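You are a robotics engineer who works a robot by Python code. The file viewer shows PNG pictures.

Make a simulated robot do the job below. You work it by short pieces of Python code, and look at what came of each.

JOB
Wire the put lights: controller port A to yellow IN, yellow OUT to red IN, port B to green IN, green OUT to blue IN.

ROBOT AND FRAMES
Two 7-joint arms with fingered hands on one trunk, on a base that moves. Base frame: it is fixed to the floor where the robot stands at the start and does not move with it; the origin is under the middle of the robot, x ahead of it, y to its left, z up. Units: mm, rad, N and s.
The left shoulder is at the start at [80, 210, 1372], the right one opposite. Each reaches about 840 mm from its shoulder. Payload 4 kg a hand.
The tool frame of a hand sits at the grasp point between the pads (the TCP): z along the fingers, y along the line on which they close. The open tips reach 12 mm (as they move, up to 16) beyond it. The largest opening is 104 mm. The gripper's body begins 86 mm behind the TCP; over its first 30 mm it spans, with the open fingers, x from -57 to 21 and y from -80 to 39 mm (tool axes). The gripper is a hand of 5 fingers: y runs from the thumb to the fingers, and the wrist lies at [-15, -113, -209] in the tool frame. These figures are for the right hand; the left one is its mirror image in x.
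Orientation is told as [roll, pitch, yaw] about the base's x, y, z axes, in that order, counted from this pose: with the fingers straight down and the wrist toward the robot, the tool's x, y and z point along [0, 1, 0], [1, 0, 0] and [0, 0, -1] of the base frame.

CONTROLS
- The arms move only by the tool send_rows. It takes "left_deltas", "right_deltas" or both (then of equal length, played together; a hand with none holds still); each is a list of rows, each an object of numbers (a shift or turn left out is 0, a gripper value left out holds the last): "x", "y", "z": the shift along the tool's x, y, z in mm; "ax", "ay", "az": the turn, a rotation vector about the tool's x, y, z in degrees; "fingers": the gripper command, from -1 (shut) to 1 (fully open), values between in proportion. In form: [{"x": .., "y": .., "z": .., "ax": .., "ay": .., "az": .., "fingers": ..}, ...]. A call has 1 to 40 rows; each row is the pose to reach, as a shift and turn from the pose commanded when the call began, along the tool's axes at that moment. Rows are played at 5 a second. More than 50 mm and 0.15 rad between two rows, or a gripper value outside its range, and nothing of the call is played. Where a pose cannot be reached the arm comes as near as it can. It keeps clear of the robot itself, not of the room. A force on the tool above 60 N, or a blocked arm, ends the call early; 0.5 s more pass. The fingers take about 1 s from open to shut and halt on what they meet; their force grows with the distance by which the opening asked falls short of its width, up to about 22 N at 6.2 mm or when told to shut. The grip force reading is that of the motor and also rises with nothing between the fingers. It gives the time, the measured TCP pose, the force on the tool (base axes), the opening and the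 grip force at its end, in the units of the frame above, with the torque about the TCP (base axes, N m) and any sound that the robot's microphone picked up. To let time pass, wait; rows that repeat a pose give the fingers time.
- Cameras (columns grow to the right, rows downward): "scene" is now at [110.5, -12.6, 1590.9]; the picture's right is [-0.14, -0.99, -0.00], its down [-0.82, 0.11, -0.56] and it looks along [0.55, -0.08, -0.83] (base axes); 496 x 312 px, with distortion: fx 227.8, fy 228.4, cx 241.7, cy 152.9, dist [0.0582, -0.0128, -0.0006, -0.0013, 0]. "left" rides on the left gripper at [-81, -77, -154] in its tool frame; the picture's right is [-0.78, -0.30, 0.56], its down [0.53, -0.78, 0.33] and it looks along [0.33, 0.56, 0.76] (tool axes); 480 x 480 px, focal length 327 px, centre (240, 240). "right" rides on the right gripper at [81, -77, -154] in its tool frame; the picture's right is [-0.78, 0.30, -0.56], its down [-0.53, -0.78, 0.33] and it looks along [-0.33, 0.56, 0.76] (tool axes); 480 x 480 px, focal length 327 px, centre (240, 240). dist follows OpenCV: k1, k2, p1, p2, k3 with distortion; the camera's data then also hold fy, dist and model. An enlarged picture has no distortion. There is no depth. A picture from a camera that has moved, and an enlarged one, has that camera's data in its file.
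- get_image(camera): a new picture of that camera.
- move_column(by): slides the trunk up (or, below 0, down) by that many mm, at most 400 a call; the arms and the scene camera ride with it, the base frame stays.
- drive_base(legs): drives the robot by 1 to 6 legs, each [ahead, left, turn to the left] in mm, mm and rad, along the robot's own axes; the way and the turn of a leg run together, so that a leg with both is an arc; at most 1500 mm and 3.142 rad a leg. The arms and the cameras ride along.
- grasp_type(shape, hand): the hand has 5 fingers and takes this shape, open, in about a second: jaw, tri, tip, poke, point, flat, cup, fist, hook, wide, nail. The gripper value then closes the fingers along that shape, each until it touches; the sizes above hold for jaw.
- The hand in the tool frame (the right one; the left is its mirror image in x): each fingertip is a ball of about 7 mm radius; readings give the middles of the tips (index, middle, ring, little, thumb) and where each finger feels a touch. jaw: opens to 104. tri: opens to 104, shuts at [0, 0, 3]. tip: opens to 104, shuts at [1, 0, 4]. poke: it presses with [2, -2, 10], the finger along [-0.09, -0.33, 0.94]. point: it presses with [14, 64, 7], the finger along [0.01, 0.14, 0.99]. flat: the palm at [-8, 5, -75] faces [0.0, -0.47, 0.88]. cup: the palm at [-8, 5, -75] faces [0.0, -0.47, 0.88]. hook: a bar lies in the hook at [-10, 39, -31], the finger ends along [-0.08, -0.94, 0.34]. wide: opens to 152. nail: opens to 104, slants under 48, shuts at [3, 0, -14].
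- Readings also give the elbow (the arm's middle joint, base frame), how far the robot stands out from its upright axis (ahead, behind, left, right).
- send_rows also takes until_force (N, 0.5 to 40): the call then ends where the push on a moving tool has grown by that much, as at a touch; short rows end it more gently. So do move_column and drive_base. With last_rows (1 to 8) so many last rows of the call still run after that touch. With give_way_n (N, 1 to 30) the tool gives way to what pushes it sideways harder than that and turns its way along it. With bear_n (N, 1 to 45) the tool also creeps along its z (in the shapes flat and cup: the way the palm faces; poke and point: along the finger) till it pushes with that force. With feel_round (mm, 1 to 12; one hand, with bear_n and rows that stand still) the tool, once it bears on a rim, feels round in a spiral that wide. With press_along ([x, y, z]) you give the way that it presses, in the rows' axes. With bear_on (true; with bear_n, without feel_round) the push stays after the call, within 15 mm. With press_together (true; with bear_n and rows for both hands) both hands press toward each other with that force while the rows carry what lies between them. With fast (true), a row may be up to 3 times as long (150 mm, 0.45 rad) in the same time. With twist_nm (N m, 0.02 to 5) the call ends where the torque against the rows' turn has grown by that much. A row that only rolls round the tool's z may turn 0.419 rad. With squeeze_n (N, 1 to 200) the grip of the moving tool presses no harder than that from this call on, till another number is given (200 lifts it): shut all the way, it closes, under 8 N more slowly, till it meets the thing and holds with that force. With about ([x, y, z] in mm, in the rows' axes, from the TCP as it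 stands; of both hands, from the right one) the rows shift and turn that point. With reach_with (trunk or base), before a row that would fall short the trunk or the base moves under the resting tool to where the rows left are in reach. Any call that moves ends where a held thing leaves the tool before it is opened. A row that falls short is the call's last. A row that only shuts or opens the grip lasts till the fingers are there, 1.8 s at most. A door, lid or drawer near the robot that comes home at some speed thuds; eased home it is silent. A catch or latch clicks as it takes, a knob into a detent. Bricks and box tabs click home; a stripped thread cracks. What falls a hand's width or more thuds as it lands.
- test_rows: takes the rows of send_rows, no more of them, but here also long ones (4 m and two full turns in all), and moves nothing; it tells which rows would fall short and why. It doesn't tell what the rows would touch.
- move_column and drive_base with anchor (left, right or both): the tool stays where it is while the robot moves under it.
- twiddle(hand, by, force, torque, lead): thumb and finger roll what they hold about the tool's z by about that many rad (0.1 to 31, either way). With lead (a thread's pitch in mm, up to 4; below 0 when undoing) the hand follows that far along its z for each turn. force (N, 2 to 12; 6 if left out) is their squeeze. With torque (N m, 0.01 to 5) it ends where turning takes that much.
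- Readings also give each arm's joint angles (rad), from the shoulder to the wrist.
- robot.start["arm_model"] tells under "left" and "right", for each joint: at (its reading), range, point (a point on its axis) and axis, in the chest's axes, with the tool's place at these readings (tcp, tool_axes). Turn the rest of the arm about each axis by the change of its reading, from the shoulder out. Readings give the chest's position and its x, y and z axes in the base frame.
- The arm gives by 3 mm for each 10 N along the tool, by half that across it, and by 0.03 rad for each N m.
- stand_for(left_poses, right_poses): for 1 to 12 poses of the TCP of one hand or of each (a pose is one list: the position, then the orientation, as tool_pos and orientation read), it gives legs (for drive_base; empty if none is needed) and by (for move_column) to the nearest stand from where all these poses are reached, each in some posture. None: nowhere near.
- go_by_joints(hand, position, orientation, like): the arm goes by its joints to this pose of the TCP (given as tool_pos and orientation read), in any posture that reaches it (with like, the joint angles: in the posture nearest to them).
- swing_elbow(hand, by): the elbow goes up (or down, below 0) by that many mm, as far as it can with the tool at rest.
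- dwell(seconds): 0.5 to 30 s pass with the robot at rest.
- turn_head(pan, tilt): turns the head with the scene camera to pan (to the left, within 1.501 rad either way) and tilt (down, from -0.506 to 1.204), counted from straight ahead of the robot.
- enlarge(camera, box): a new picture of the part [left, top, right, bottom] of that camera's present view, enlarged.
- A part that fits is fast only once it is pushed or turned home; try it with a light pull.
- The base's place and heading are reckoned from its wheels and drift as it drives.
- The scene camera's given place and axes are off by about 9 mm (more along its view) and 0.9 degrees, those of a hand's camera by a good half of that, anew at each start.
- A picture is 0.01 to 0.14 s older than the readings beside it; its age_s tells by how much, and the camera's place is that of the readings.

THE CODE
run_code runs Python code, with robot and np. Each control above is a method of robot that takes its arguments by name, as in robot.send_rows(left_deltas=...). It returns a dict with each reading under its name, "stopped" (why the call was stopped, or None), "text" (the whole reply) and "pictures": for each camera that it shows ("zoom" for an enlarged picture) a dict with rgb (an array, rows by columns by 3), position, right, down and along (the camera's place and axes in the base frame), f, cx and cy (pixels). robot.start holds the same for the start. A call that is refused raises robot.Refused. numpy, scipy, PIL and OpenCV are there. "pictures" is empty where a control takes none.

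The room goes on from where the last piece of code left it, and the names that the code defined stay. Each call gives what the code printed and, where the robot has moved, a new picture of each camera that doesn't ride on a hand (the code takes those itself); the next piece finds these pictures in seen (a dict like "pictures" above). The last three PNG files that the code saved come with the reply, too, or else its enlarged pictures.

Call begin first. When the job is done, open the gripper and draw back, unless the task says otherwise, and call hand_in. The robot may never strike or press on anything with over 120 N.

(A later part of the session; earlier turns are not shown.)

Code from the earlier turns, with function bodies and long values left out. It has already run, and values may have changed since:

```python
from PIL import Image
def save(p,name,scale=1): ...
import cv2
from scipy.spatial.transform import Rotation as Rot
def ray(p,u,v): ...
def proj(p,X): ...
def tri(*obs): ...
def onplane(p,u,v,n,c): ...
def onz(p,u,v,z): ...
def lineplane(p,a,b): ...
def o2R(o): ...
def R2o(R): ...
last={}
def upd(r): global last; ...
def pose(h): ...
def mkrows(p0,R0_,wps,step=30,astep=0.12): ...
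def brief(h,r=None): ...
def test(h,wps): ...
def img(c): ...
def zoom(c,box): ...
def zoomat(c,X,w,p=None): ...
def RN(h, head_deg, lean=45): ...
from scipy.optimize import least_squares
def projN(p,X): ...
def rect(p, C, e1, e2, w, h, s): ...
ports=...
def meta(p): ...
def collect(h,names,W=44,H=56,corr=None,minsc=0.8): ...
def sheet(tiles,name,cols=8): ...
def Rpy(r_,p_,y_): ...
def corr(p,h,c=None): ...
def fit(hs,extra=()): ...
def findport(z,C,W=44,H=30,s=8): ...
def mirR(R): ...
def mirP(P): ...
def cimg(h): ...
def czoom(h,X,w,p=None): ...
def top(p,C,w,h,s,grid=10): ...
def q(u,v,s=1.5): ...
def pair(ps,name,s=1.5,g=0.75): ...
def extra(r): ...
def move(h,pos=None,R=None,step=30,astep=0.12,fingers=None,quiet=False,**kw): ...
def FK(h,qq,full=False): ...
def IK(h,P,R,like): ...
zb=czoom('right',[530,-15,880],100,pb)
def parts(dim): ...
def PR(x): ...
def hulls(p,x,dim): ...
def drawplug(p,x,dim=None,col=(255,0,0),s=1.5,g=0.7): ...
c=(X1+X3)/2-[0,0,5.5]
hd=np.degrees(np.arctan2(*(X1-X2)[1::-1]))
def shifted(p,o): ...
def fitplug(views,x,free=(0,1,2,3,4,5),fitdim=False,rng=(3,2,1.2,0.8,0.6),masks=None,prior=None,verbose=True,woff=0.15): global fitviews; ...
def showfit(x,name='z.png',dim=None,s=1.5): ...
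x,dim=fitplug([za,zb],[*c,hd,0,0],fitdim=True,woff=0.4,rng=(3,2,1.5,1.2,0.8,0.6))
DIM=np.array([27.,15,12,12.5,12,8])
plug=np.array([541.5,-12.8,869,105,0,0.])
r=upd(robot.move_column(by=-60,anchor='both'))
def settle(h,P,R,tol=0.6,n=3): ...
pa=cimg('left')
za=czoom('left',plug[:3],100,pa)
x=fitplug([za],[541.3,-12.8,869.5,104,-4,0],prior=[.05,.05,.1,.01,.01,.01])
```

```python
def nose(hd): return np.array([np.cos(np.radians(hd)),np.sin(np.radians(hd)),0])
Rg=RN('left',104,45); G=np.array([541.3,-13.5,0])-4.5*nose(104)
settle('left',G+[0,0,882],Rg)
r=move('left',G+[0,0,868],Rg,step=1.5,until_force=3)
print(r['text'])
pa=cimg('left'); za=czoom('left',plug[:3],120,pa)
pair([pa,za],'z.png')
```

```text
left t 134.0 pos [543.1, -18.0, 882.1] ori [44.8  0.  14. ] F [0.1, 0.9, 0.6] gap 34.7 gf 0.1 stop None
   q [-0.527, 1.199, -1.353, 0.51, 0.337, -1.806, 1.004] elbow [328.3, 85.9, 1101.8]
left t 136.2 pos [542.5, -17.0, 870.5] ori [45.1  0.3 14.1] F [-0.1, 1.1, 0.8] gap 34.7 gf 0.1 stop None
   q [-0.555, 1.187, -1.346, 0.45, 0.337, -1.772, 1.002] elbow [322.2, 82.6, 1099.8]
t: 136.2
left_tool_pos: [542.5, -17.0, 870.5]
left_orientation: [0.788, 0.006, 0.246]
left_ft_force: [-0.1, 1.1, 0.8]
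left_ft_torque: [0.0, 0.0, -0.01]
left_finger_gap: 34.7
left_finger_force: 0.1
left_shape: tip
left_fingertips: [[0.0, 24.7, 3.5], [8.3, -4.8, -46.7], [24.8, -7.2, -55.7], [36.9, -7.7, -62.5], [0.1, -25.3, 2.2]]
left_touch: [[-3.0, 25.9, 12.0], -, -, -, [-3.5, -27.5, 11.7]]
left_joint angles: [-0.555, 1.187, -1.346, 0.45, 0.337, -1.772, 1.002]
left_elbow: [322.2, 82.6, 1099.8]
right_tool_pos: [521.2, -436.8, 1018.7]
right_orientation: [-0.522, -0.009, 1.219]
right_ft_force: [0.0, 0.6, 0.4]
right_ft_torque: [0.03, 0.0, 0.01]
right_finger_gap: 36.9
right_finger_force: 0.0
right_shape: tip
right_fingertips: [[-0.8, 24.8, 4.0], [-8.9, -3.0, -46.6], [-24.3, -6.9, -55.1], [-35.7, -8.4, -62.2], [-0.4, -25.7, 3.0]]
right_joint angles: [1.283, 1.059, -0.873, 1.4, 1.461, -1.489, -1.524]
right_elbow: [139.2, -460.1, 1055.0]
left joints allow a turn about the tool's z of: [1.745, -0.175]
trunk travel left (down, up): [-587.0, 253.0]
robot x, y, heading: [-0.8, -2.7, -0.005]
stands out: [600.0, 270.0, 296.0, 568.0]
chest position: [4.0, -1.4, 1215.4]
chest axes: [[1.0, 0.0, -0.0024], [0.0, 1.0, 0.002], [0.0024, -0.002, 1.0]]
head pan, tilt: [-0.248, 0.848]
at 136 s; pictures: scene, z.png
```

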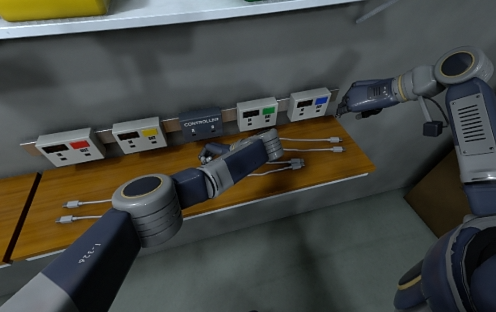

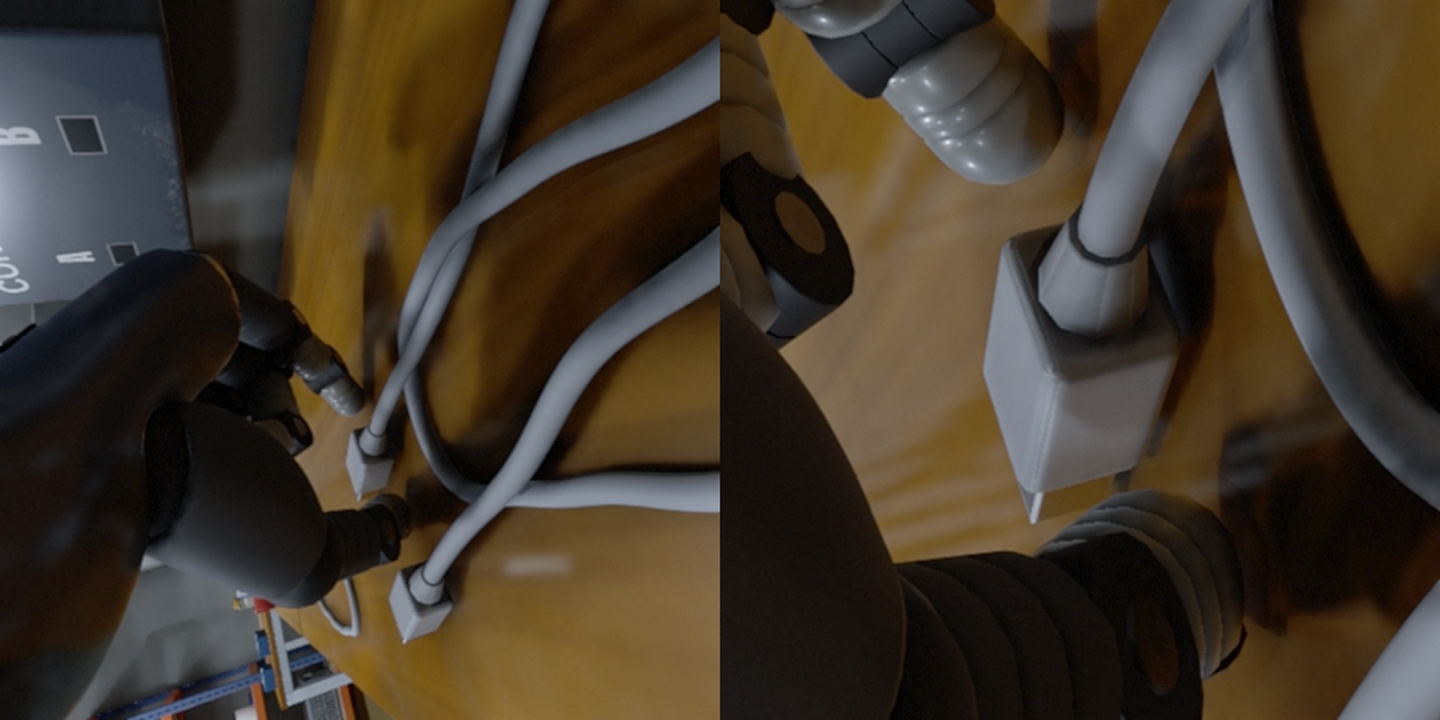

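```python
def rel(h,d,n=2,fingers=None,hold=0,show=True,**kw):
    p0,R0_=pose(h); dd=R0_.T@np.array(d,float)
    rows=[dict(x=float(dd[0]*s),y=float(dd[1]*s),z=float(dd[2]*s)) for s in list(np.arange(1,n+1)/n)+[1]*hold]
    if fingers is not None:
        for w in rows: w['fingers']=fingers
    r=upd(robot.send_rows(**{h+'_deltas':rows},**kw)); ex=extra(r)
    if ex: print(ex)
    if show: brief(h); print('   tips',r[h+'_fingertips'][0],r[h+'_fingertips'][4],'touch',r.get(h+'_touch'),'mean',r.get(h+'_mean force'))
    return r
def grip(h,vals,**kw):
    r=upd(robot.send_rows(**{h+'_deltas':[{'fingers':float(v)} for v in vals]},**kw)); ex=extra(r)
    if ex: print(ex)
    brief(h); print('   tips',r[h+'_fingertips'][0],r[h+'_fingertips'][4],'touch',r.get(h+'_touch'),'mean',r.get(h+'_mean force'))
    return r
rel('left',[0,0,3.3],hold=2)
grip('left',[-0.45,-0.55,-0.62,-0.68,-0.74,-0.8,-0.9,-1,-1,-1])
pa=cimg('left'); za=czoom('left',plug[:3],120,pa)
pair([pa,za],'z.png')
```

```text
left t 137.4 pos [543.2, -17.5, 871.7] ori [45.1  0.2 14. ] F [0.5, -0.8, 0.3] gap 35.8 gf 0.0 stop None
   q [-0.548, 1.187, -1.346, 0.464, 0.335, -1.778, 1.0] elbow [326.6, 81.9, 1100.0]
   tips [0.0, 24.7, 3.5] [0.1, -25.3, 2.2] touch None mean [-0.15, 0.4, 0.08]
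left t 140.4 pos [542.7, -17.8, 872.1] ori [45.3  0.2 14.2] F [-0.6, 0.3, -0.9] gap 15.3 gf 22.3 stop None
   q [-0.552, 1.189, -1.346, 0.461, 0.335, -1.78, 1.0] elbow [325.2, 84.2, 1097.8]
   tips [-1.2, 11.9, 3.9] [0.5, -10.6, 2.1] touch [[-1.0, 8.1, 2.6], None, None, None, [-0.1, -7.0, 1.5]] mean [-0.03, -0.02, 0.18]
at 140 s; pictures: scene, z.png
```

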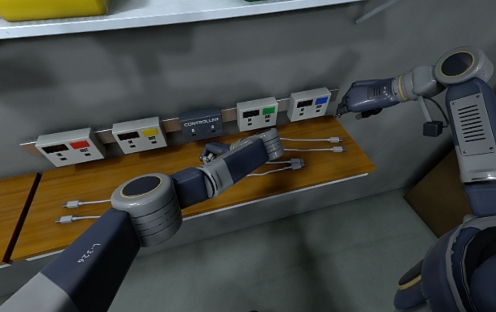

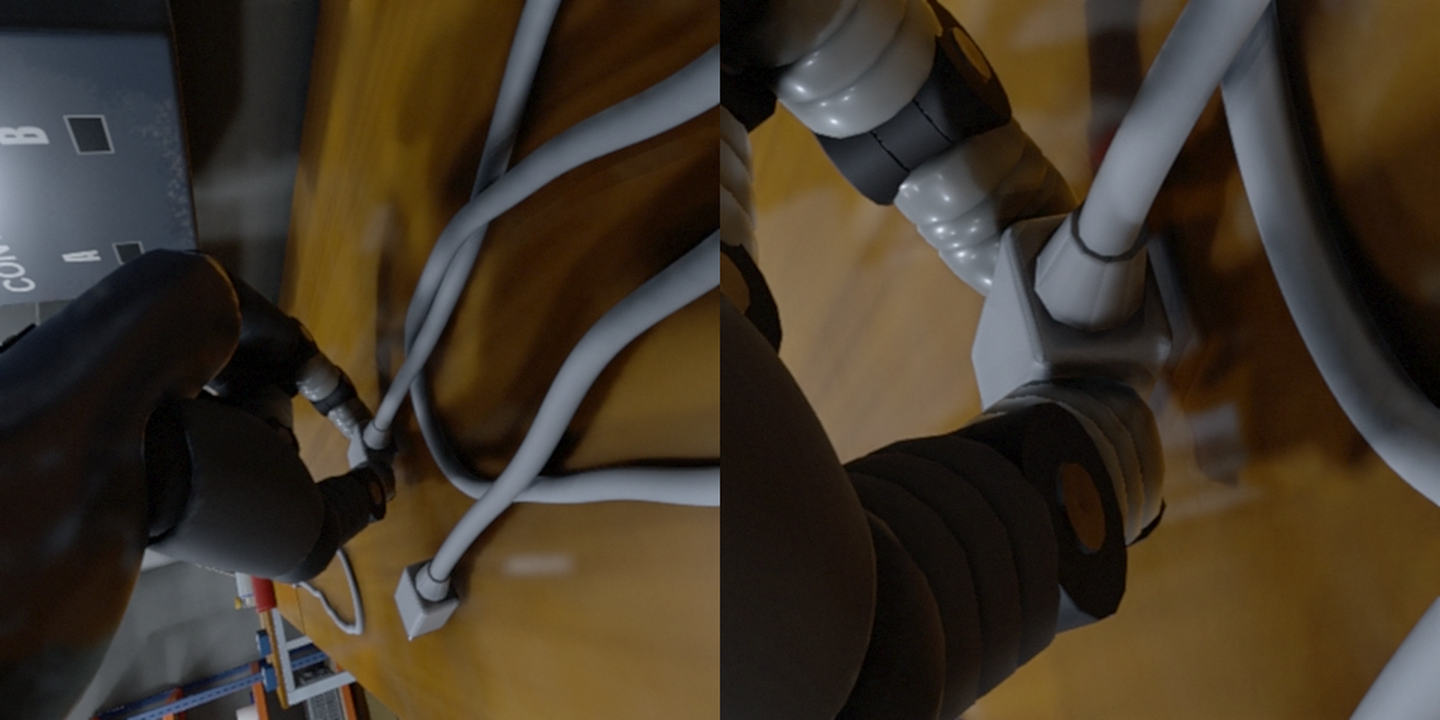

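```python
move('left',[545,-18,905],Rg,step=8)
move('left',[585,-6,945],RN('left',0,45),step=10,astep=0.09)
print(last['left_fingertips'],last.get('left_touch'))
def lookR(h,target,campos,roll_hint):
    # tool pose that puts the hand camera at campos with the target in the free part of the picture
    sx=1 if h=='right' else -1
    cp=np.array([81*sx,-77,-154.])
    rt=np.array([-0.78,0.30*sx,-0.56*sx]); dn=np.array([-0.53*sx,-0.78,0.33]); al=np.array([-0.33*sx,0.56,0.76])
    d_t=al+(-0.35*sx)*rt+(-0.3)*dn; d_t/=np.linalg.norm(d_t)
    d_w=np.array(target,float)-campos; d_w/=np.linalg.norm(d_w)
    a=roll_hint@d_t; ax=np.cross(a,d_w); ang=np.arctan2(np.linalg.norm(ax),a@d_w)
    R=Rot.from_rotvec(ax/np.linalg.norm(ax)*ang).as_matrix()@roll_hint
    return np.array(campos,float)-R@cp,R
for cpos in ([500,-260,1040],[520,-250,1080],[480,-230,1000]):
    P_,R_=lookR('right',[600,-6,942],np.array(cpos,float),RN('right',-10,35)); print(P_,np.degrees(R2o(R_)))
```

```text
left t 141.9 pos [545.1, -18.5, 905.9] ori [45.1 -0.2 14. ] F [0.6, 0.1, -0.7] gap 15.3 gf 22.4 stop None
   q [-0.506, 1.229, -1.337, 0.557, 0.325, -1.857, 0.974] elbow [337.9, 91.8, 1109.1]
left t 146.6 pos [585.7, -5.2, 944.4] ori [ 45.1  -0.2 -90.1] F [0.1, -0.6, -0.4] gap 14.9 gf 21.9 stop None
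   q [0.504, 1.522, -1.916, 1.583, 0.784, -0.349, -0.166] elbow [334.2, 371.7, 1205.6]
[[-1.2, 11.9, 3.9], [8.4, -3.3, -58.1], [24.7, -4.3, -66.2], [36.8, -5.1, -70.1], [0.5, -10.6, 2.1]] [[-1.5, 9.2, 2.9], None, None, None, [-0.9, -6.2, 1.8]]
[ 651.2 -148.7 1009.1] [-38.5 -25.1  94.4]
[ 662.8 -138.9 1021.1] [-32.  -18.4  94. ]
[ 643.3 -132.4  995.5] [-46.1 -29.2  92.4]
at 147 s; pictures: scene
```

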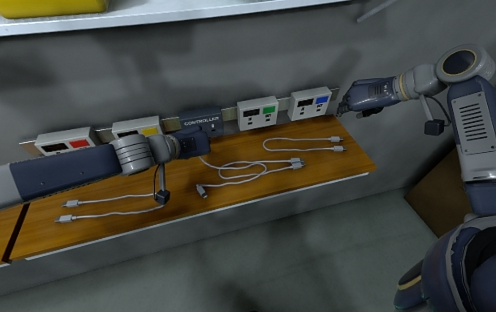

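```python
move('right',[590,-190,1000],RN('right',20,48)); upd(robot.dwell(seconds=0.5))
def inhand0(h):
    p0,R0_=pose(h); sx=1 if h=='left' else -1
    n=R0_@np.array([sx*.707,0,.707]); up=R0_@np.array([sx*.707,0,-.707])
    c=p0+4.5*n-3*up; Rm=np.array([n,np.cross(up,n),up]).T
    e=np.degrees(Rot.from_matrix(Rm).as_euler('ZYX')); return np.array([*c,e[0],-e[1],e[2]])
x0=inhand0('left'); print(x0)
pa=cimg('left'); za=czoom('left',x0[:3],110,pa)
pb=cimg('right'); zb=czoom('right',x0[:3]+[5,0,0],80,pb)
pair([pa,pb],'f.png')
fitviews=[za,zb]; showfit(x0)
```

```text
right t 150.1 pos [586.1, -188.6, 1001.0] ori [-47.8   0.4 110. ] F [-0.3, -0.2, 0.2] gap 36.9 gf 0.0 stop None
   q [0.878, 0.946, -0.941, 1.412, 1.588, -1.333, -1.99] elbow [218.6, -404.0, 1027.3]
[589.9  -5.8 940.4   0.    0.   -0.4]
at 151 s; pictures: scene, f.png, z.png
```

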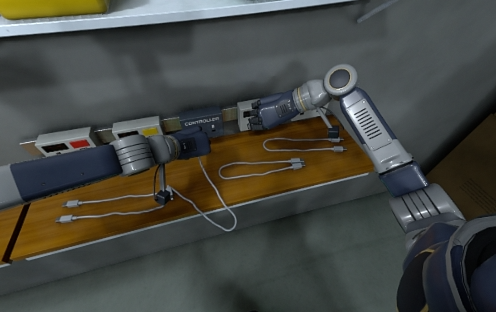

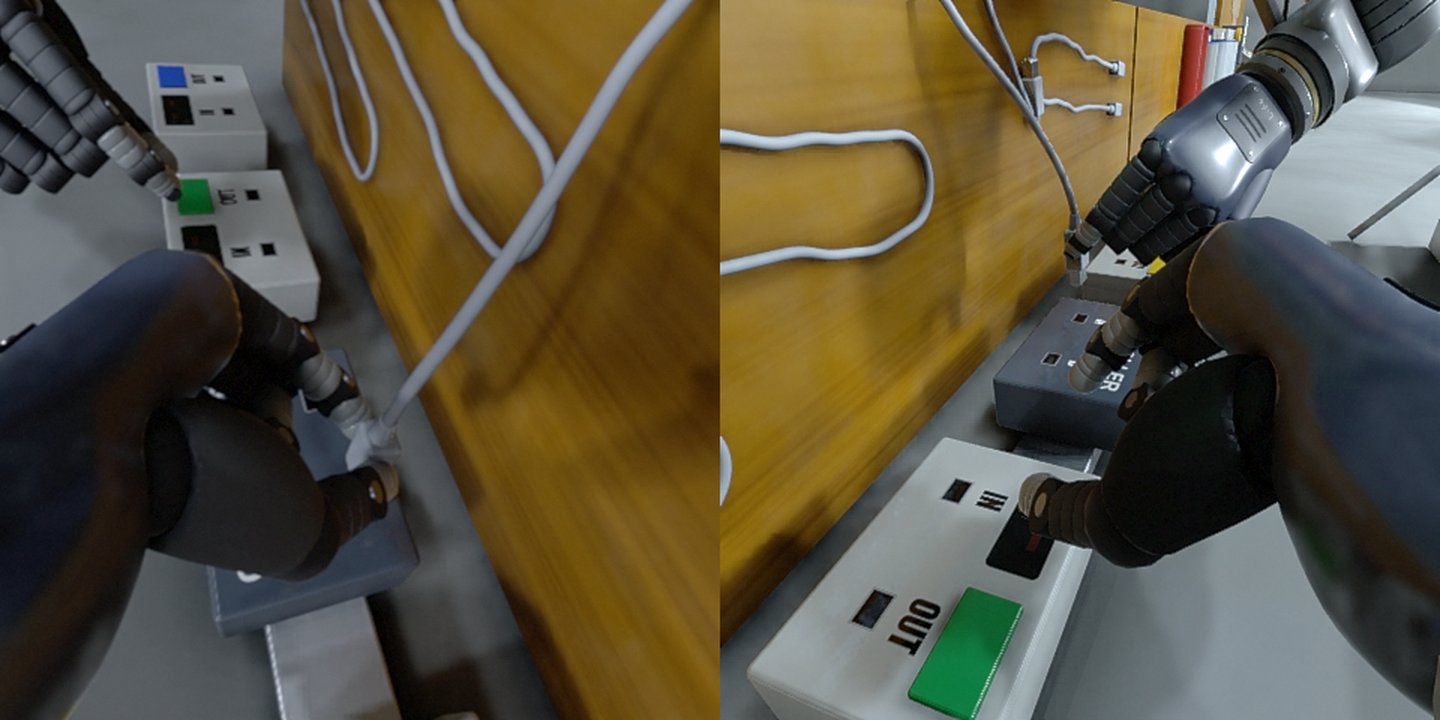

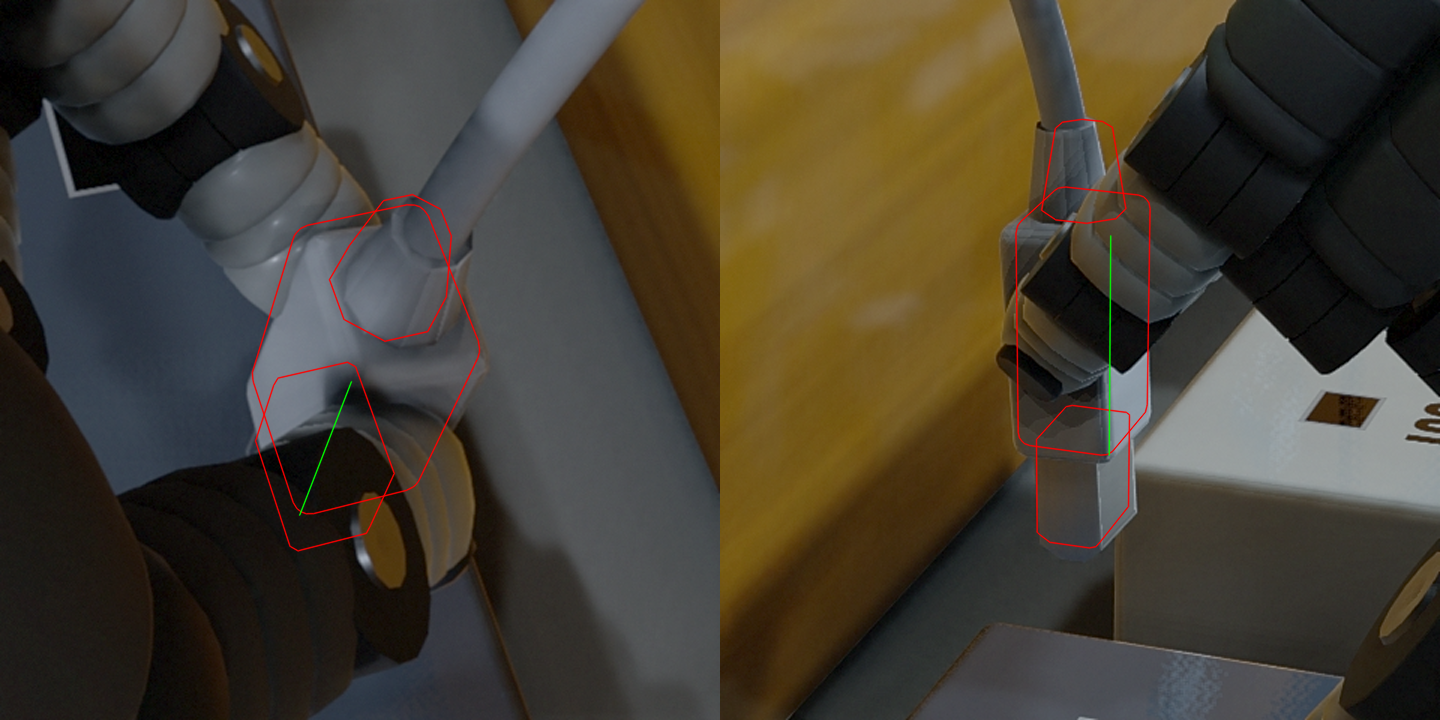

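```python
z=zoom('scene',[110,130,270,240]); z2=zoom('right',[170,0,290,120])
pair([z],'z.png',2.2); pair([z2],'z2.png',1.5)
```

```text
at 151 s; pictures: z.png, z2.png
```

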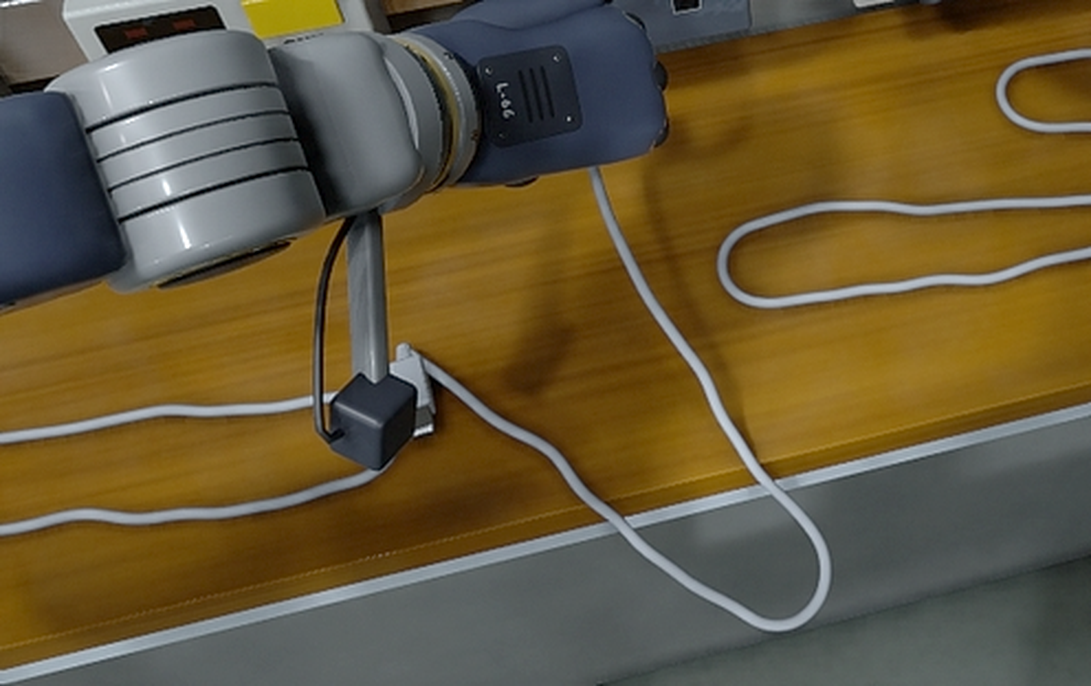

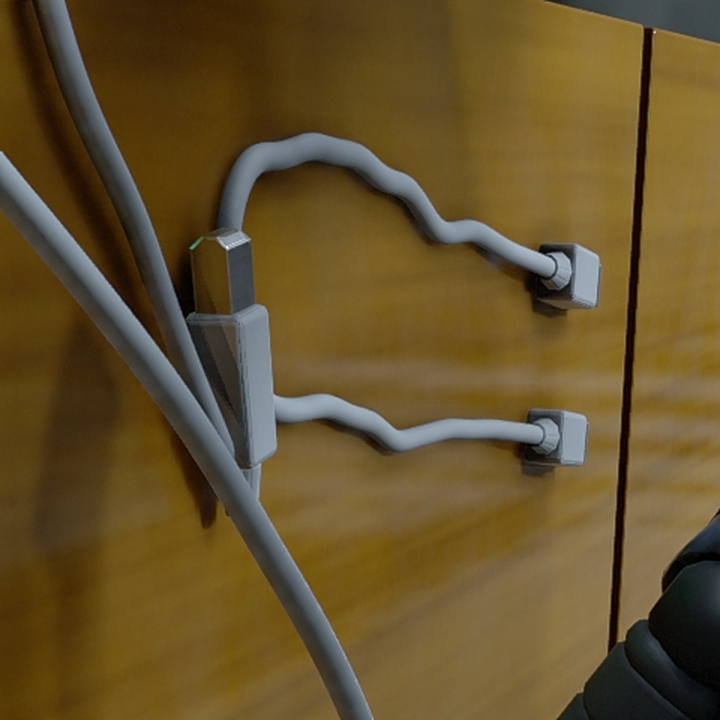

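```python
def PT(name):
    # part: r rear of body, f front of body, t tongue end, b boot end ; then u/d, l/r
    L,W,H,tl,tw,th=DIM
    if name=='b': return np.array([-L/2-9,0,0])
    sz=1 if name[1]=='u' else -1; sy=1 if name[2]=='l' else -1
    if name[0] in 'rf': return np.array([(L/2-.65)*(1 if name[0]=='f' else -1),sy*(W/2-.65),sz*(H/2-.65)])
    if name[0]=='t': return np.array([L/2+tl-1.2,sy*(tw/2-.3),sz*(th/2-.3)])
    if name[0]=='s': return np.array([L/2,sy*(tw/2-.3),sz*(th/2-.3)])
def fitpts(views,pts,x,s=1.5,woff=0.5,prior=(.05,.05,.05,.02,.02,.02)):
    x=np.array(x,float); nv=len(views)
    def res(y):
        out=[]
        for vi,(p,D) in enumerate(zip(views,pts)):
            p=shifted(p,y[6+2*vi:][:2]); sc=p['f']/((y[:3]-p['position'])@p['along'])
            for n,uv in D.items(): out+=list((proj(p,PR(y)@PT(n)+y[:3])-np.array(q(*uv,s)))/sc)
        return np.concatenate([out,y[6:]*woff,(y[:6]-x)*np.array(prior)])
    sol=least_squares(res,np.concatenate([x,np.zeros(2*nv)]),loss='soft_l1',f_scale=0.4); y=sol.x
    global fitviews
    fitviews=[shifted(p,y[6+2*vi:][:2]) for vi,p in enumerate(views)]
    print('plug',y[:6],'off',y[6:],'res',sol.fun[:-6-2*nv]); return y[:6]
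x=fitpts([za,zb],[dict(rur=(310,240),rul=(352,375),rdl=(482,365),b=(432,235)),dict(fdr=(297,450),fur=(386,460),ful=(428,415),rdr=(284,235),tdr=(321,545),tur=(382,550),tul=(416,510),b=(346,125))],x0)
showfit(x)
```

```text
plug [590.8  -5.9 940.1  -0.    3.8   3.3] off [ 0.1 -0.4  0.3  0. ] res [ 0.2 -0.8  0.3  0.5 -0.1 -0.1 -0.4  0.   0.4 -0.  -0.2 -0.2 -0.1  0.1 -0.  -0.1  0.3 -0.3 -0.1 -0.2 -0.   0.2 -0.   1.1]
at 151 s; pictures: z.png
```

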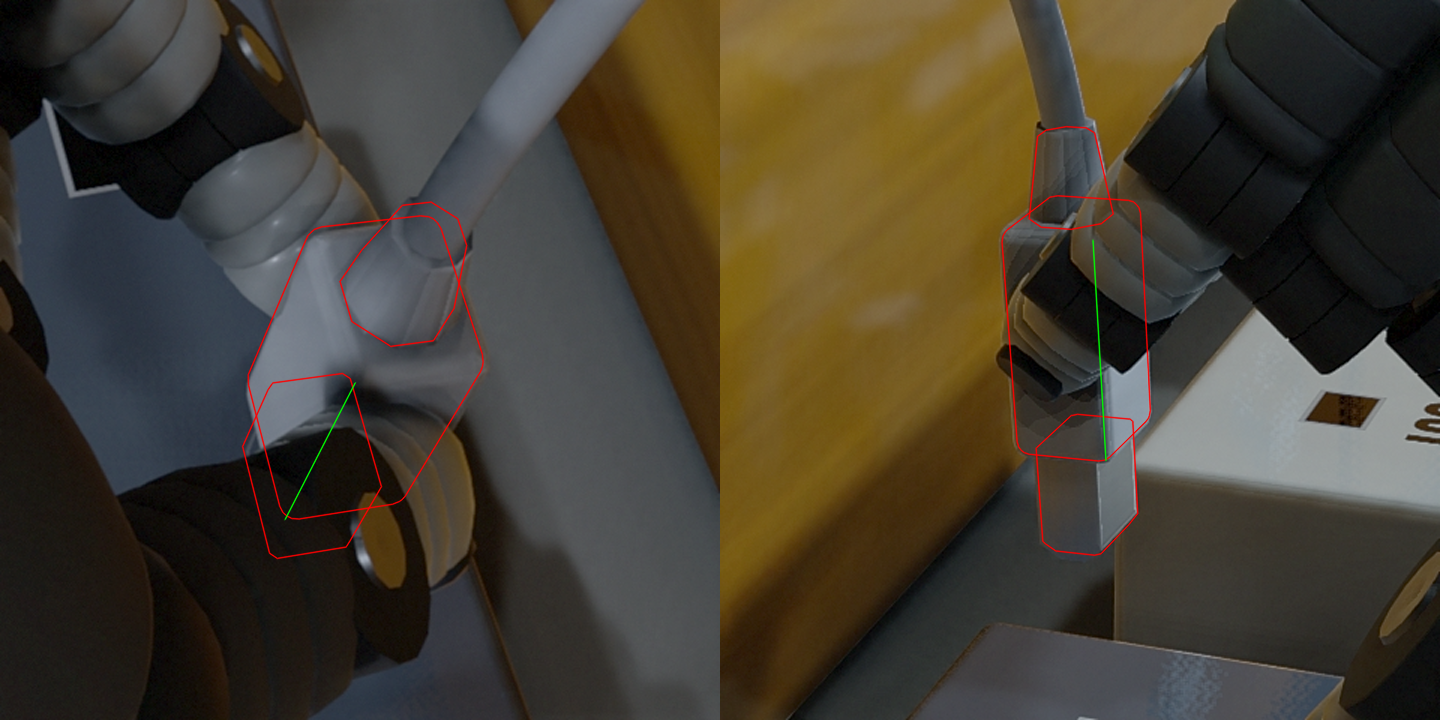

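```python
def setheld(h,x):
    global held
    p0,R0_=pose(h); held=(R0_.T@(x[:3]-p0),R0_.T@PR(x))
def heldpose(h):
    p0,R0_=pose(h); c=p0+R0_@held[0]; e=np.degrees(Rot.from_matrix(R0_@held[1]).as_euler('ZYX')); return np.array([*c,e[0],-e[1],e[2]])
def toolfor(x):
    x=np.array(x,float); R=PR(x)@held[1].T; return x[:3]-R@held[0],R
def drawport(im,p,X,s=1.5,col=(0,255,255)):
    C=np.array([[0,sy*6.5,sz*4.5] for sy,sz in ((1,1),(1,-1),(-1,-1),(-1,1))])+X
    uv=np.array(projN(p,C)).T; cv2.polylines(im,[np.round(((uv+.5)*s-.5)*16).astype(np.int32)],True,col,1,cv2.LINE_AA,4); return im
def look(h,port,w1=110,w2=80,name='z.png'):
    global za,zb,pa,pb
    o='right' if h=='left' else 'left'; x=heldpose(h); X=ports[port]
    pa=cimg(h); za=czoom(h,x[:3],w1,pa); pb=cimg(o); zb=czoom(o,(x[:3]+X)/2,w2,pb)
    Image.fromarray(np.hstack([drawport(drawplug(z,x),z,X) for z in (za,zb)])).save(name); print('held',x)
setheld('left',x)
P_,R_=toolfor([*(ports['A']-[30,0,0]),0,0,0]); print(P_,np.degrees(R2o(R_)))
move('left',P_-[8,0,0],R_,step=8); settle('left',P_,R_)
look('left','A')
```

```text
[611.4  -5.3 946.2] [ 41.3  -3.7 -89.9]
left t 152.3 pos [602.4, -6.2, 947.4] ori [ 41.3  -3.4 -90.2] F [-0.3, -0.3, 0.0] gap 14.9 gf 21.6 stop None
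   q [0.426, 1.674, -2.073, 1.478, 1.082, -0.141, -0.216] elbow [343.9, 350.0, 1254.6]
left t 154.8 pos [610.5, -5.0, 947.0] ori [ 41.4  -3.9 -90.1] F [-0.2, 0.3, -0.7] gap 14.4 gf 22.2 stop None
   q [0.403, 1.686, -2.112, 1.442, 1.119, -0.094, -0.225] elbow [346.1, 341.9, 1257.7]
held [615.7  -5.4 943.4  -0.2   0.2  -0.2]
at 155 s; pictures: scene, z.png
```

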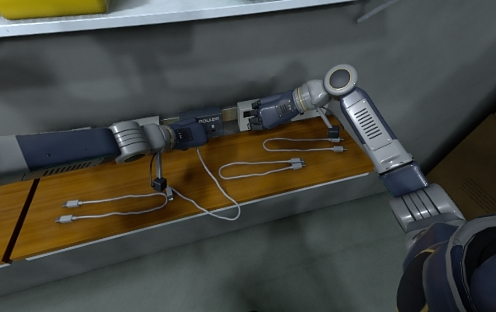

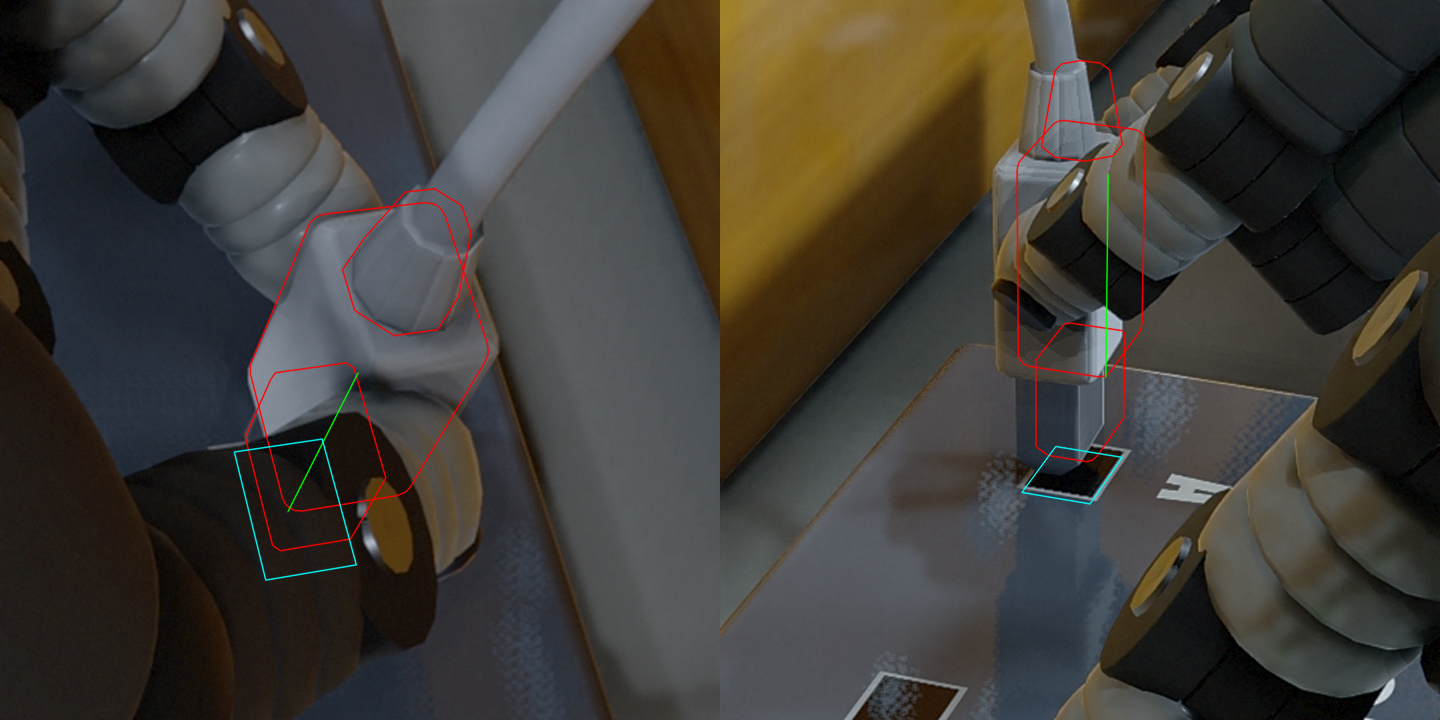

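```python
def portshift(z,port):
    # shift camera so that the seen port lands on its known place
    X=ports[port]; Xf,sc,im=findport(z,X,30,24); d=X-Xf
    z2=dict(z); z2['position']=z['position']+d; print('port score %.2f shift'%sc,d); return z2
def sidefit(z,pts,x,s=1.5,free=(0,2,4)):
    x=np.array(x,float); free=list(free)
    def res(y):
        xx=x.copy(); xx[free]=y; sc=z['f']/((xx[:3]-z['position'])@z['along'])
        return np.concatenate([(proj(z,PR(xx)@PT(n)+xx[:3])-np.array(q(*uv,s)))/sc for n,uv in pts.items()]+[(y-x[free])*0.02])
    sol=least_squares(res,x[free],loss='soft_l1',f_scale=0.4); x[free]=sol.x; print('side',x,'res',sol.fun[:-len(free)]); return x
zs=portshift(zb,'A')
print(onplane(zb,*q(1089-720,497),[1,0,0],646.6),onplane(zb,*q(1123-720,455),[1,0,0],646.6),onplane(zb,*q(1031-720,487),[1,0,0],646.6))
xs=sidefit(zb,dict(fdr=(280,370),fur=(366,380),ful=(400,340),rdr=(277,168),tdr=(299,461),tur=(357,467),tul=(384,428),b=(335,67)),heldpose('left'))
```

```text
port score 0.72 shift [ 0.  -1.6  0.3]
[646.6 -10.6 946.5] [646.6   1.4 947. ] [646.6 -10.6 938.7]
side [617.2  -5.4 940.6  -0.2   1.3  -0.2] res [ 0.2  0.2 -0.1  0.3 -0.1 -0.5 -0.1  0.7  0.1 -0.6 -0.1 -0.4  0.1 -0.5  0.1  1.5]
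at 155 s; pictures: none, as the robot has not moved
```

```python
rel('left',[0,0.5,1.7],hold=2)
r=rel('left',[8,0,0],n=8,until_force=4)
look('left','A')
```

```text
left t 156.0 pos [611.2, -4.4, 947.2] ori [ 41.5  -3.8 -90.1] F [0.4, -0.6, -0.3] gap 14.4 gf 22.2 stop None
   q [0.403, 1.693, -2.115, 1.443, 1.124, -0.091, -0.223] elbow [345.7, 342.3, 1260.3]
   tips [-0.9, 11.1, 2.8] [0.5, -11.7, 1.8] touch [[-1.7, 7.7, 2.9], None, None, None, [0.1, -6.6, 2.3]] mean [0.0, -0.05, 0.09]
["stopped in row 8 (left hand): the force on the tool changed by as much as was asked; the commanded pose now lies on the row's line, as far along as the tool got"]
left t 158.4 pos [616.8, -6.1, 947.8] ori [ 41.6  -3.9 -90.4] F [-2.8, -0.5, 0.5] gap 15.3 gf 21.5 stop stopped in row 8 (left hand): the force on the tool changed by as much as was asked; the commanded pose now lies on the row's line, as far along as the tool got
   q [0.368, 1.728, -2.171, 1.415, 1.168, -0.042, -0.215] elbow [347.3, 332.2, 1272.3]
   tips [-0.9, 11.1, 2.8] [-1.3, -12.2, 2.1] touch [[-1.3, 8.6, 2.5], None, None, None, [-1.0, -7.0, 1.9]] mean None
held [622.   -6.5 944.2  -0.4   0.3  -0.2]
at 158 s; pictures: scene, z.png
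```

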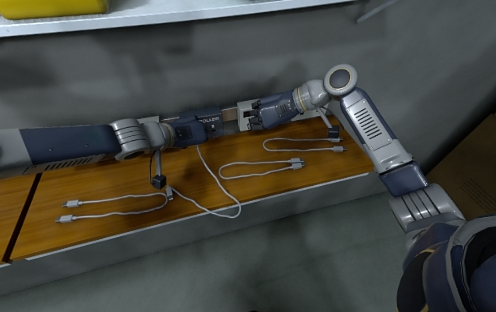

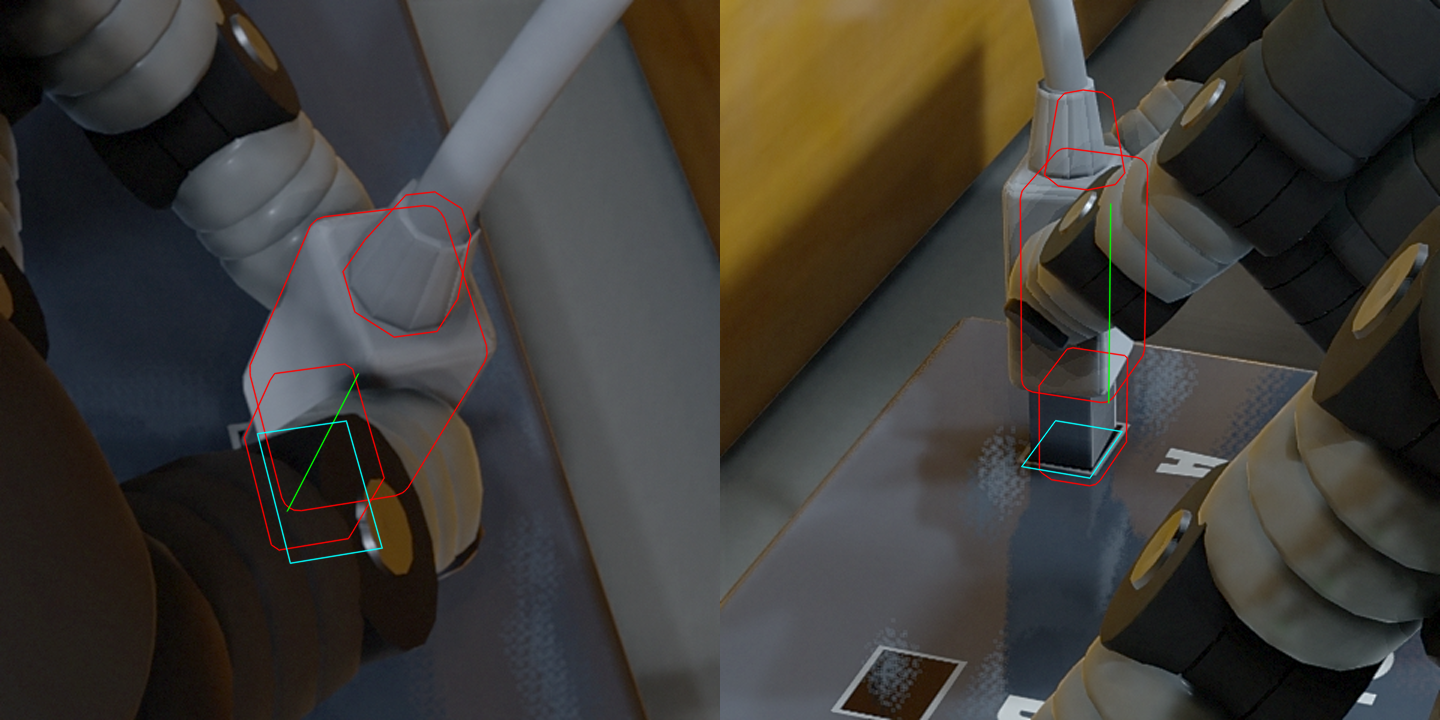

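```python
r=rel('left',[5,0,0],n=5,until_force=8)
look('left','A')
```

```text
left t 159.8 pos [618.0, -5.6, 947.8] ori [ 41.4  -4.  -90.5] F [-6.6, -2.4, 1.0] gap 15.2 gf 21.9 stop None
   q [0.347, 1.752, -2.215, 1.405, 1.192, -0.005, -0.199] elbow [350.5, 326.0, 1280.0]
   tips [-0.6, 12.7, 2.5] [-1.3, -12.2, 2.1] touch [[-0.7, 8.1, 2.9], None, None, None, [-0.8, -7.0, 2.6]] mean None
held [623.2  -6.  944.2  -0.6   0.2  -0.3]
at 160 s; pictures: scene, z.png
```

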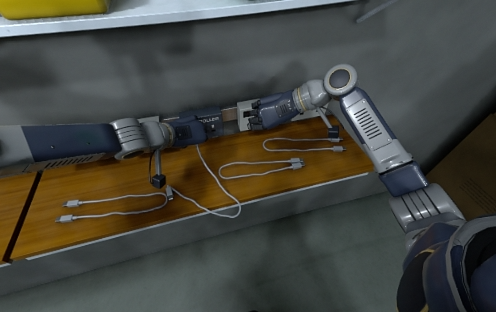

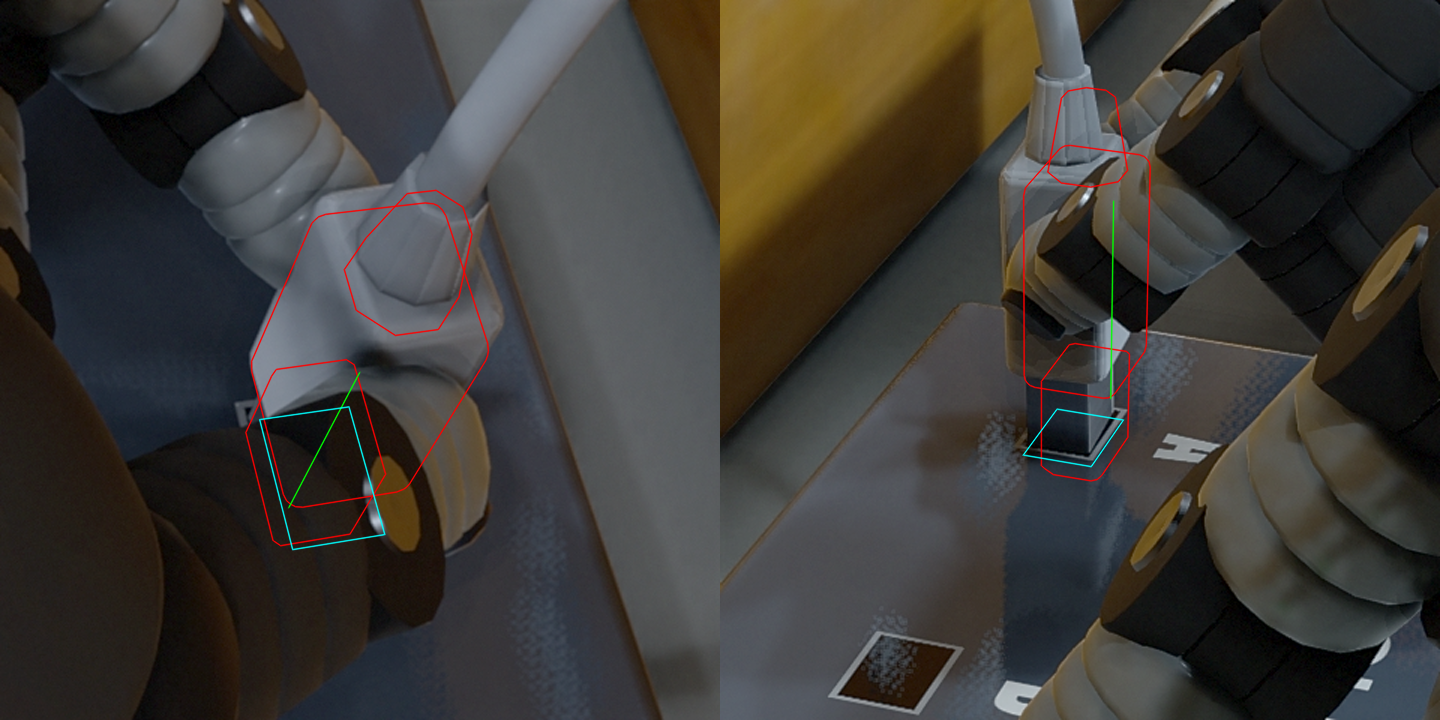

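```python
z1=czoom('right',ports['A']-[5,0,0],40)
r=rel('left',[-5,0,0],n=3,hold=2)
z2=czoom('right',ports['A']-[5,0,0],40)
pair([z1,z2],'z2.png',1.5,0.55)
look('left','A')
```

```text
left t 160.9 pos [615.9, -4.6, 947.4] ori [ 41.5  -3.9 -90.2] F [-0.8, -0.4, -0.7] gap 14.8 gf 21.9 stop None
   q [0.375, 1.723, -2.164, 1.421, 1.162, -0.047, -0.218] elbow [345.4, 333.9, 1271.0]
   tips [-0.8, 10.7, 2.9] [0.0, -12.5, 2.8] touch [[-0.5, 8.3, 2.5], None, None, None, [0.5, -6.8, 1.9]] mean [-1.42, -0.98, 0.3]
held [621.1  -5.  943.8  -0.3   0.3  -0.2]
at 161 s; pictures: scene, z2.png, z.png
```

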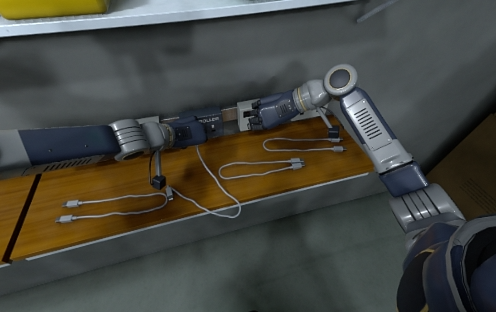

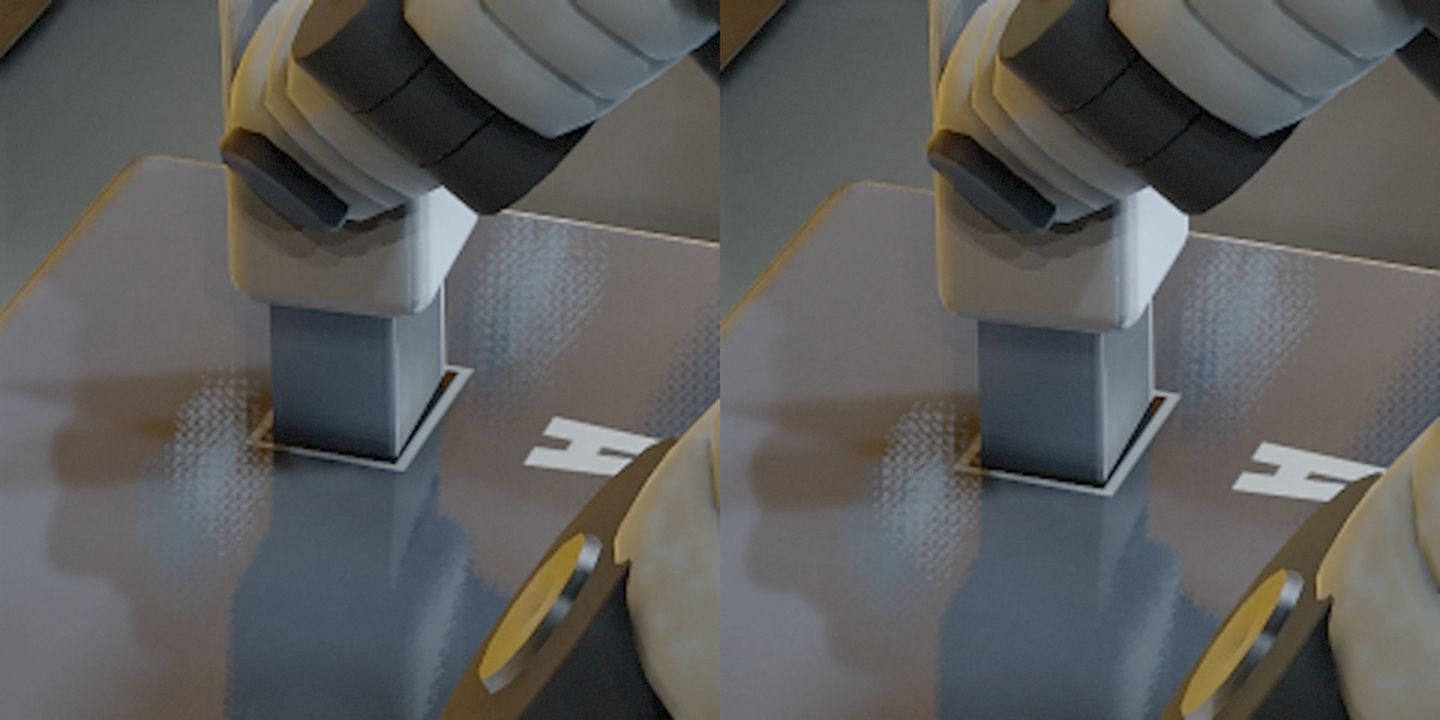

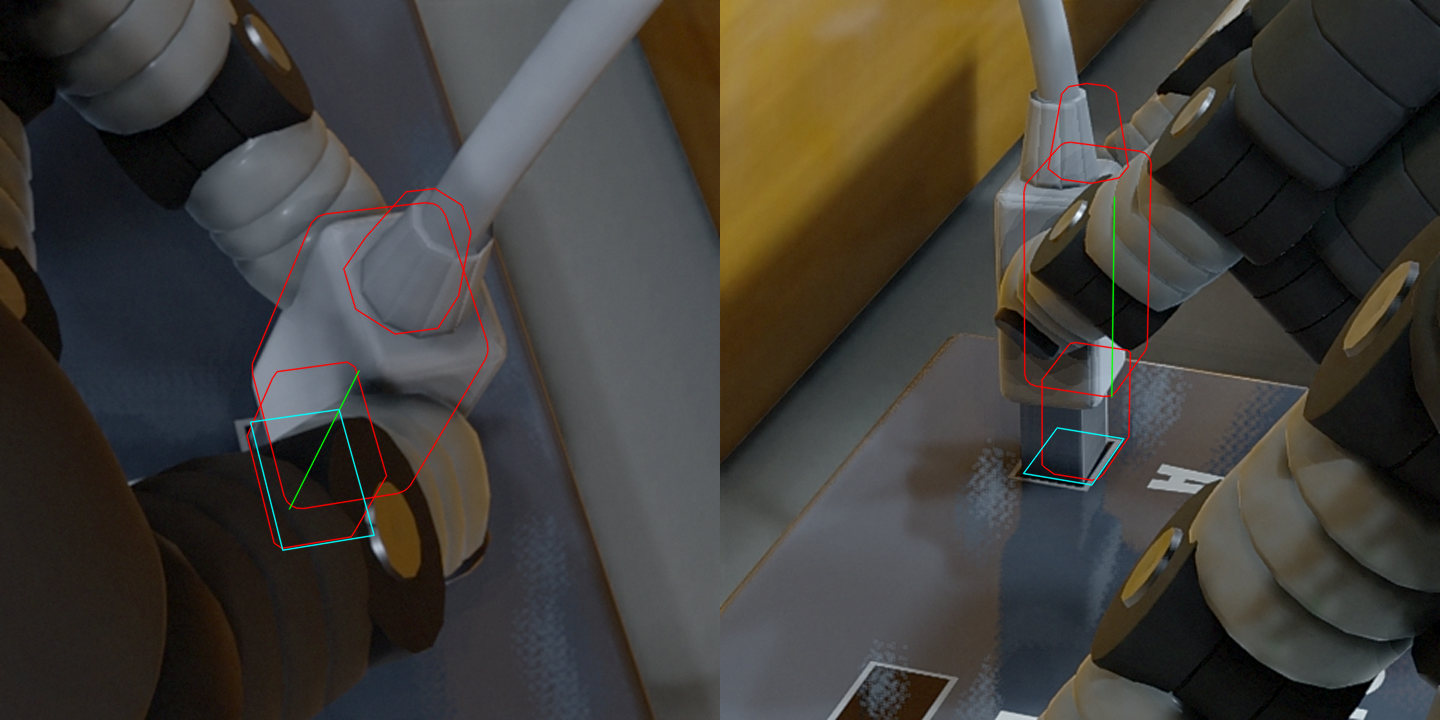

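```python
xh=heldpose('left')
z1=czoom('left',xh[:3]-[12,0,0],70)
def boost(p,lo=1,hi=99.5):
    g=p['rgb'].astype(float); a_,b_=np.percentile(g,[lo,hi]); return np.clip((g-a_)/(b_-a_),0,1)*255
R_im=rect(z1,xh[:3]-[13.5,0,0],[0,-1,0],[0,0,-1],30,30,16)
Image.fromarray(np.hstack([boost(z1),boost({'rgb':R_im})]).astype(np.uint8)).resize((1440,720),Image.LANCZOS).save('z.png')
```

```text
at 161 s; pictures: z.png
```

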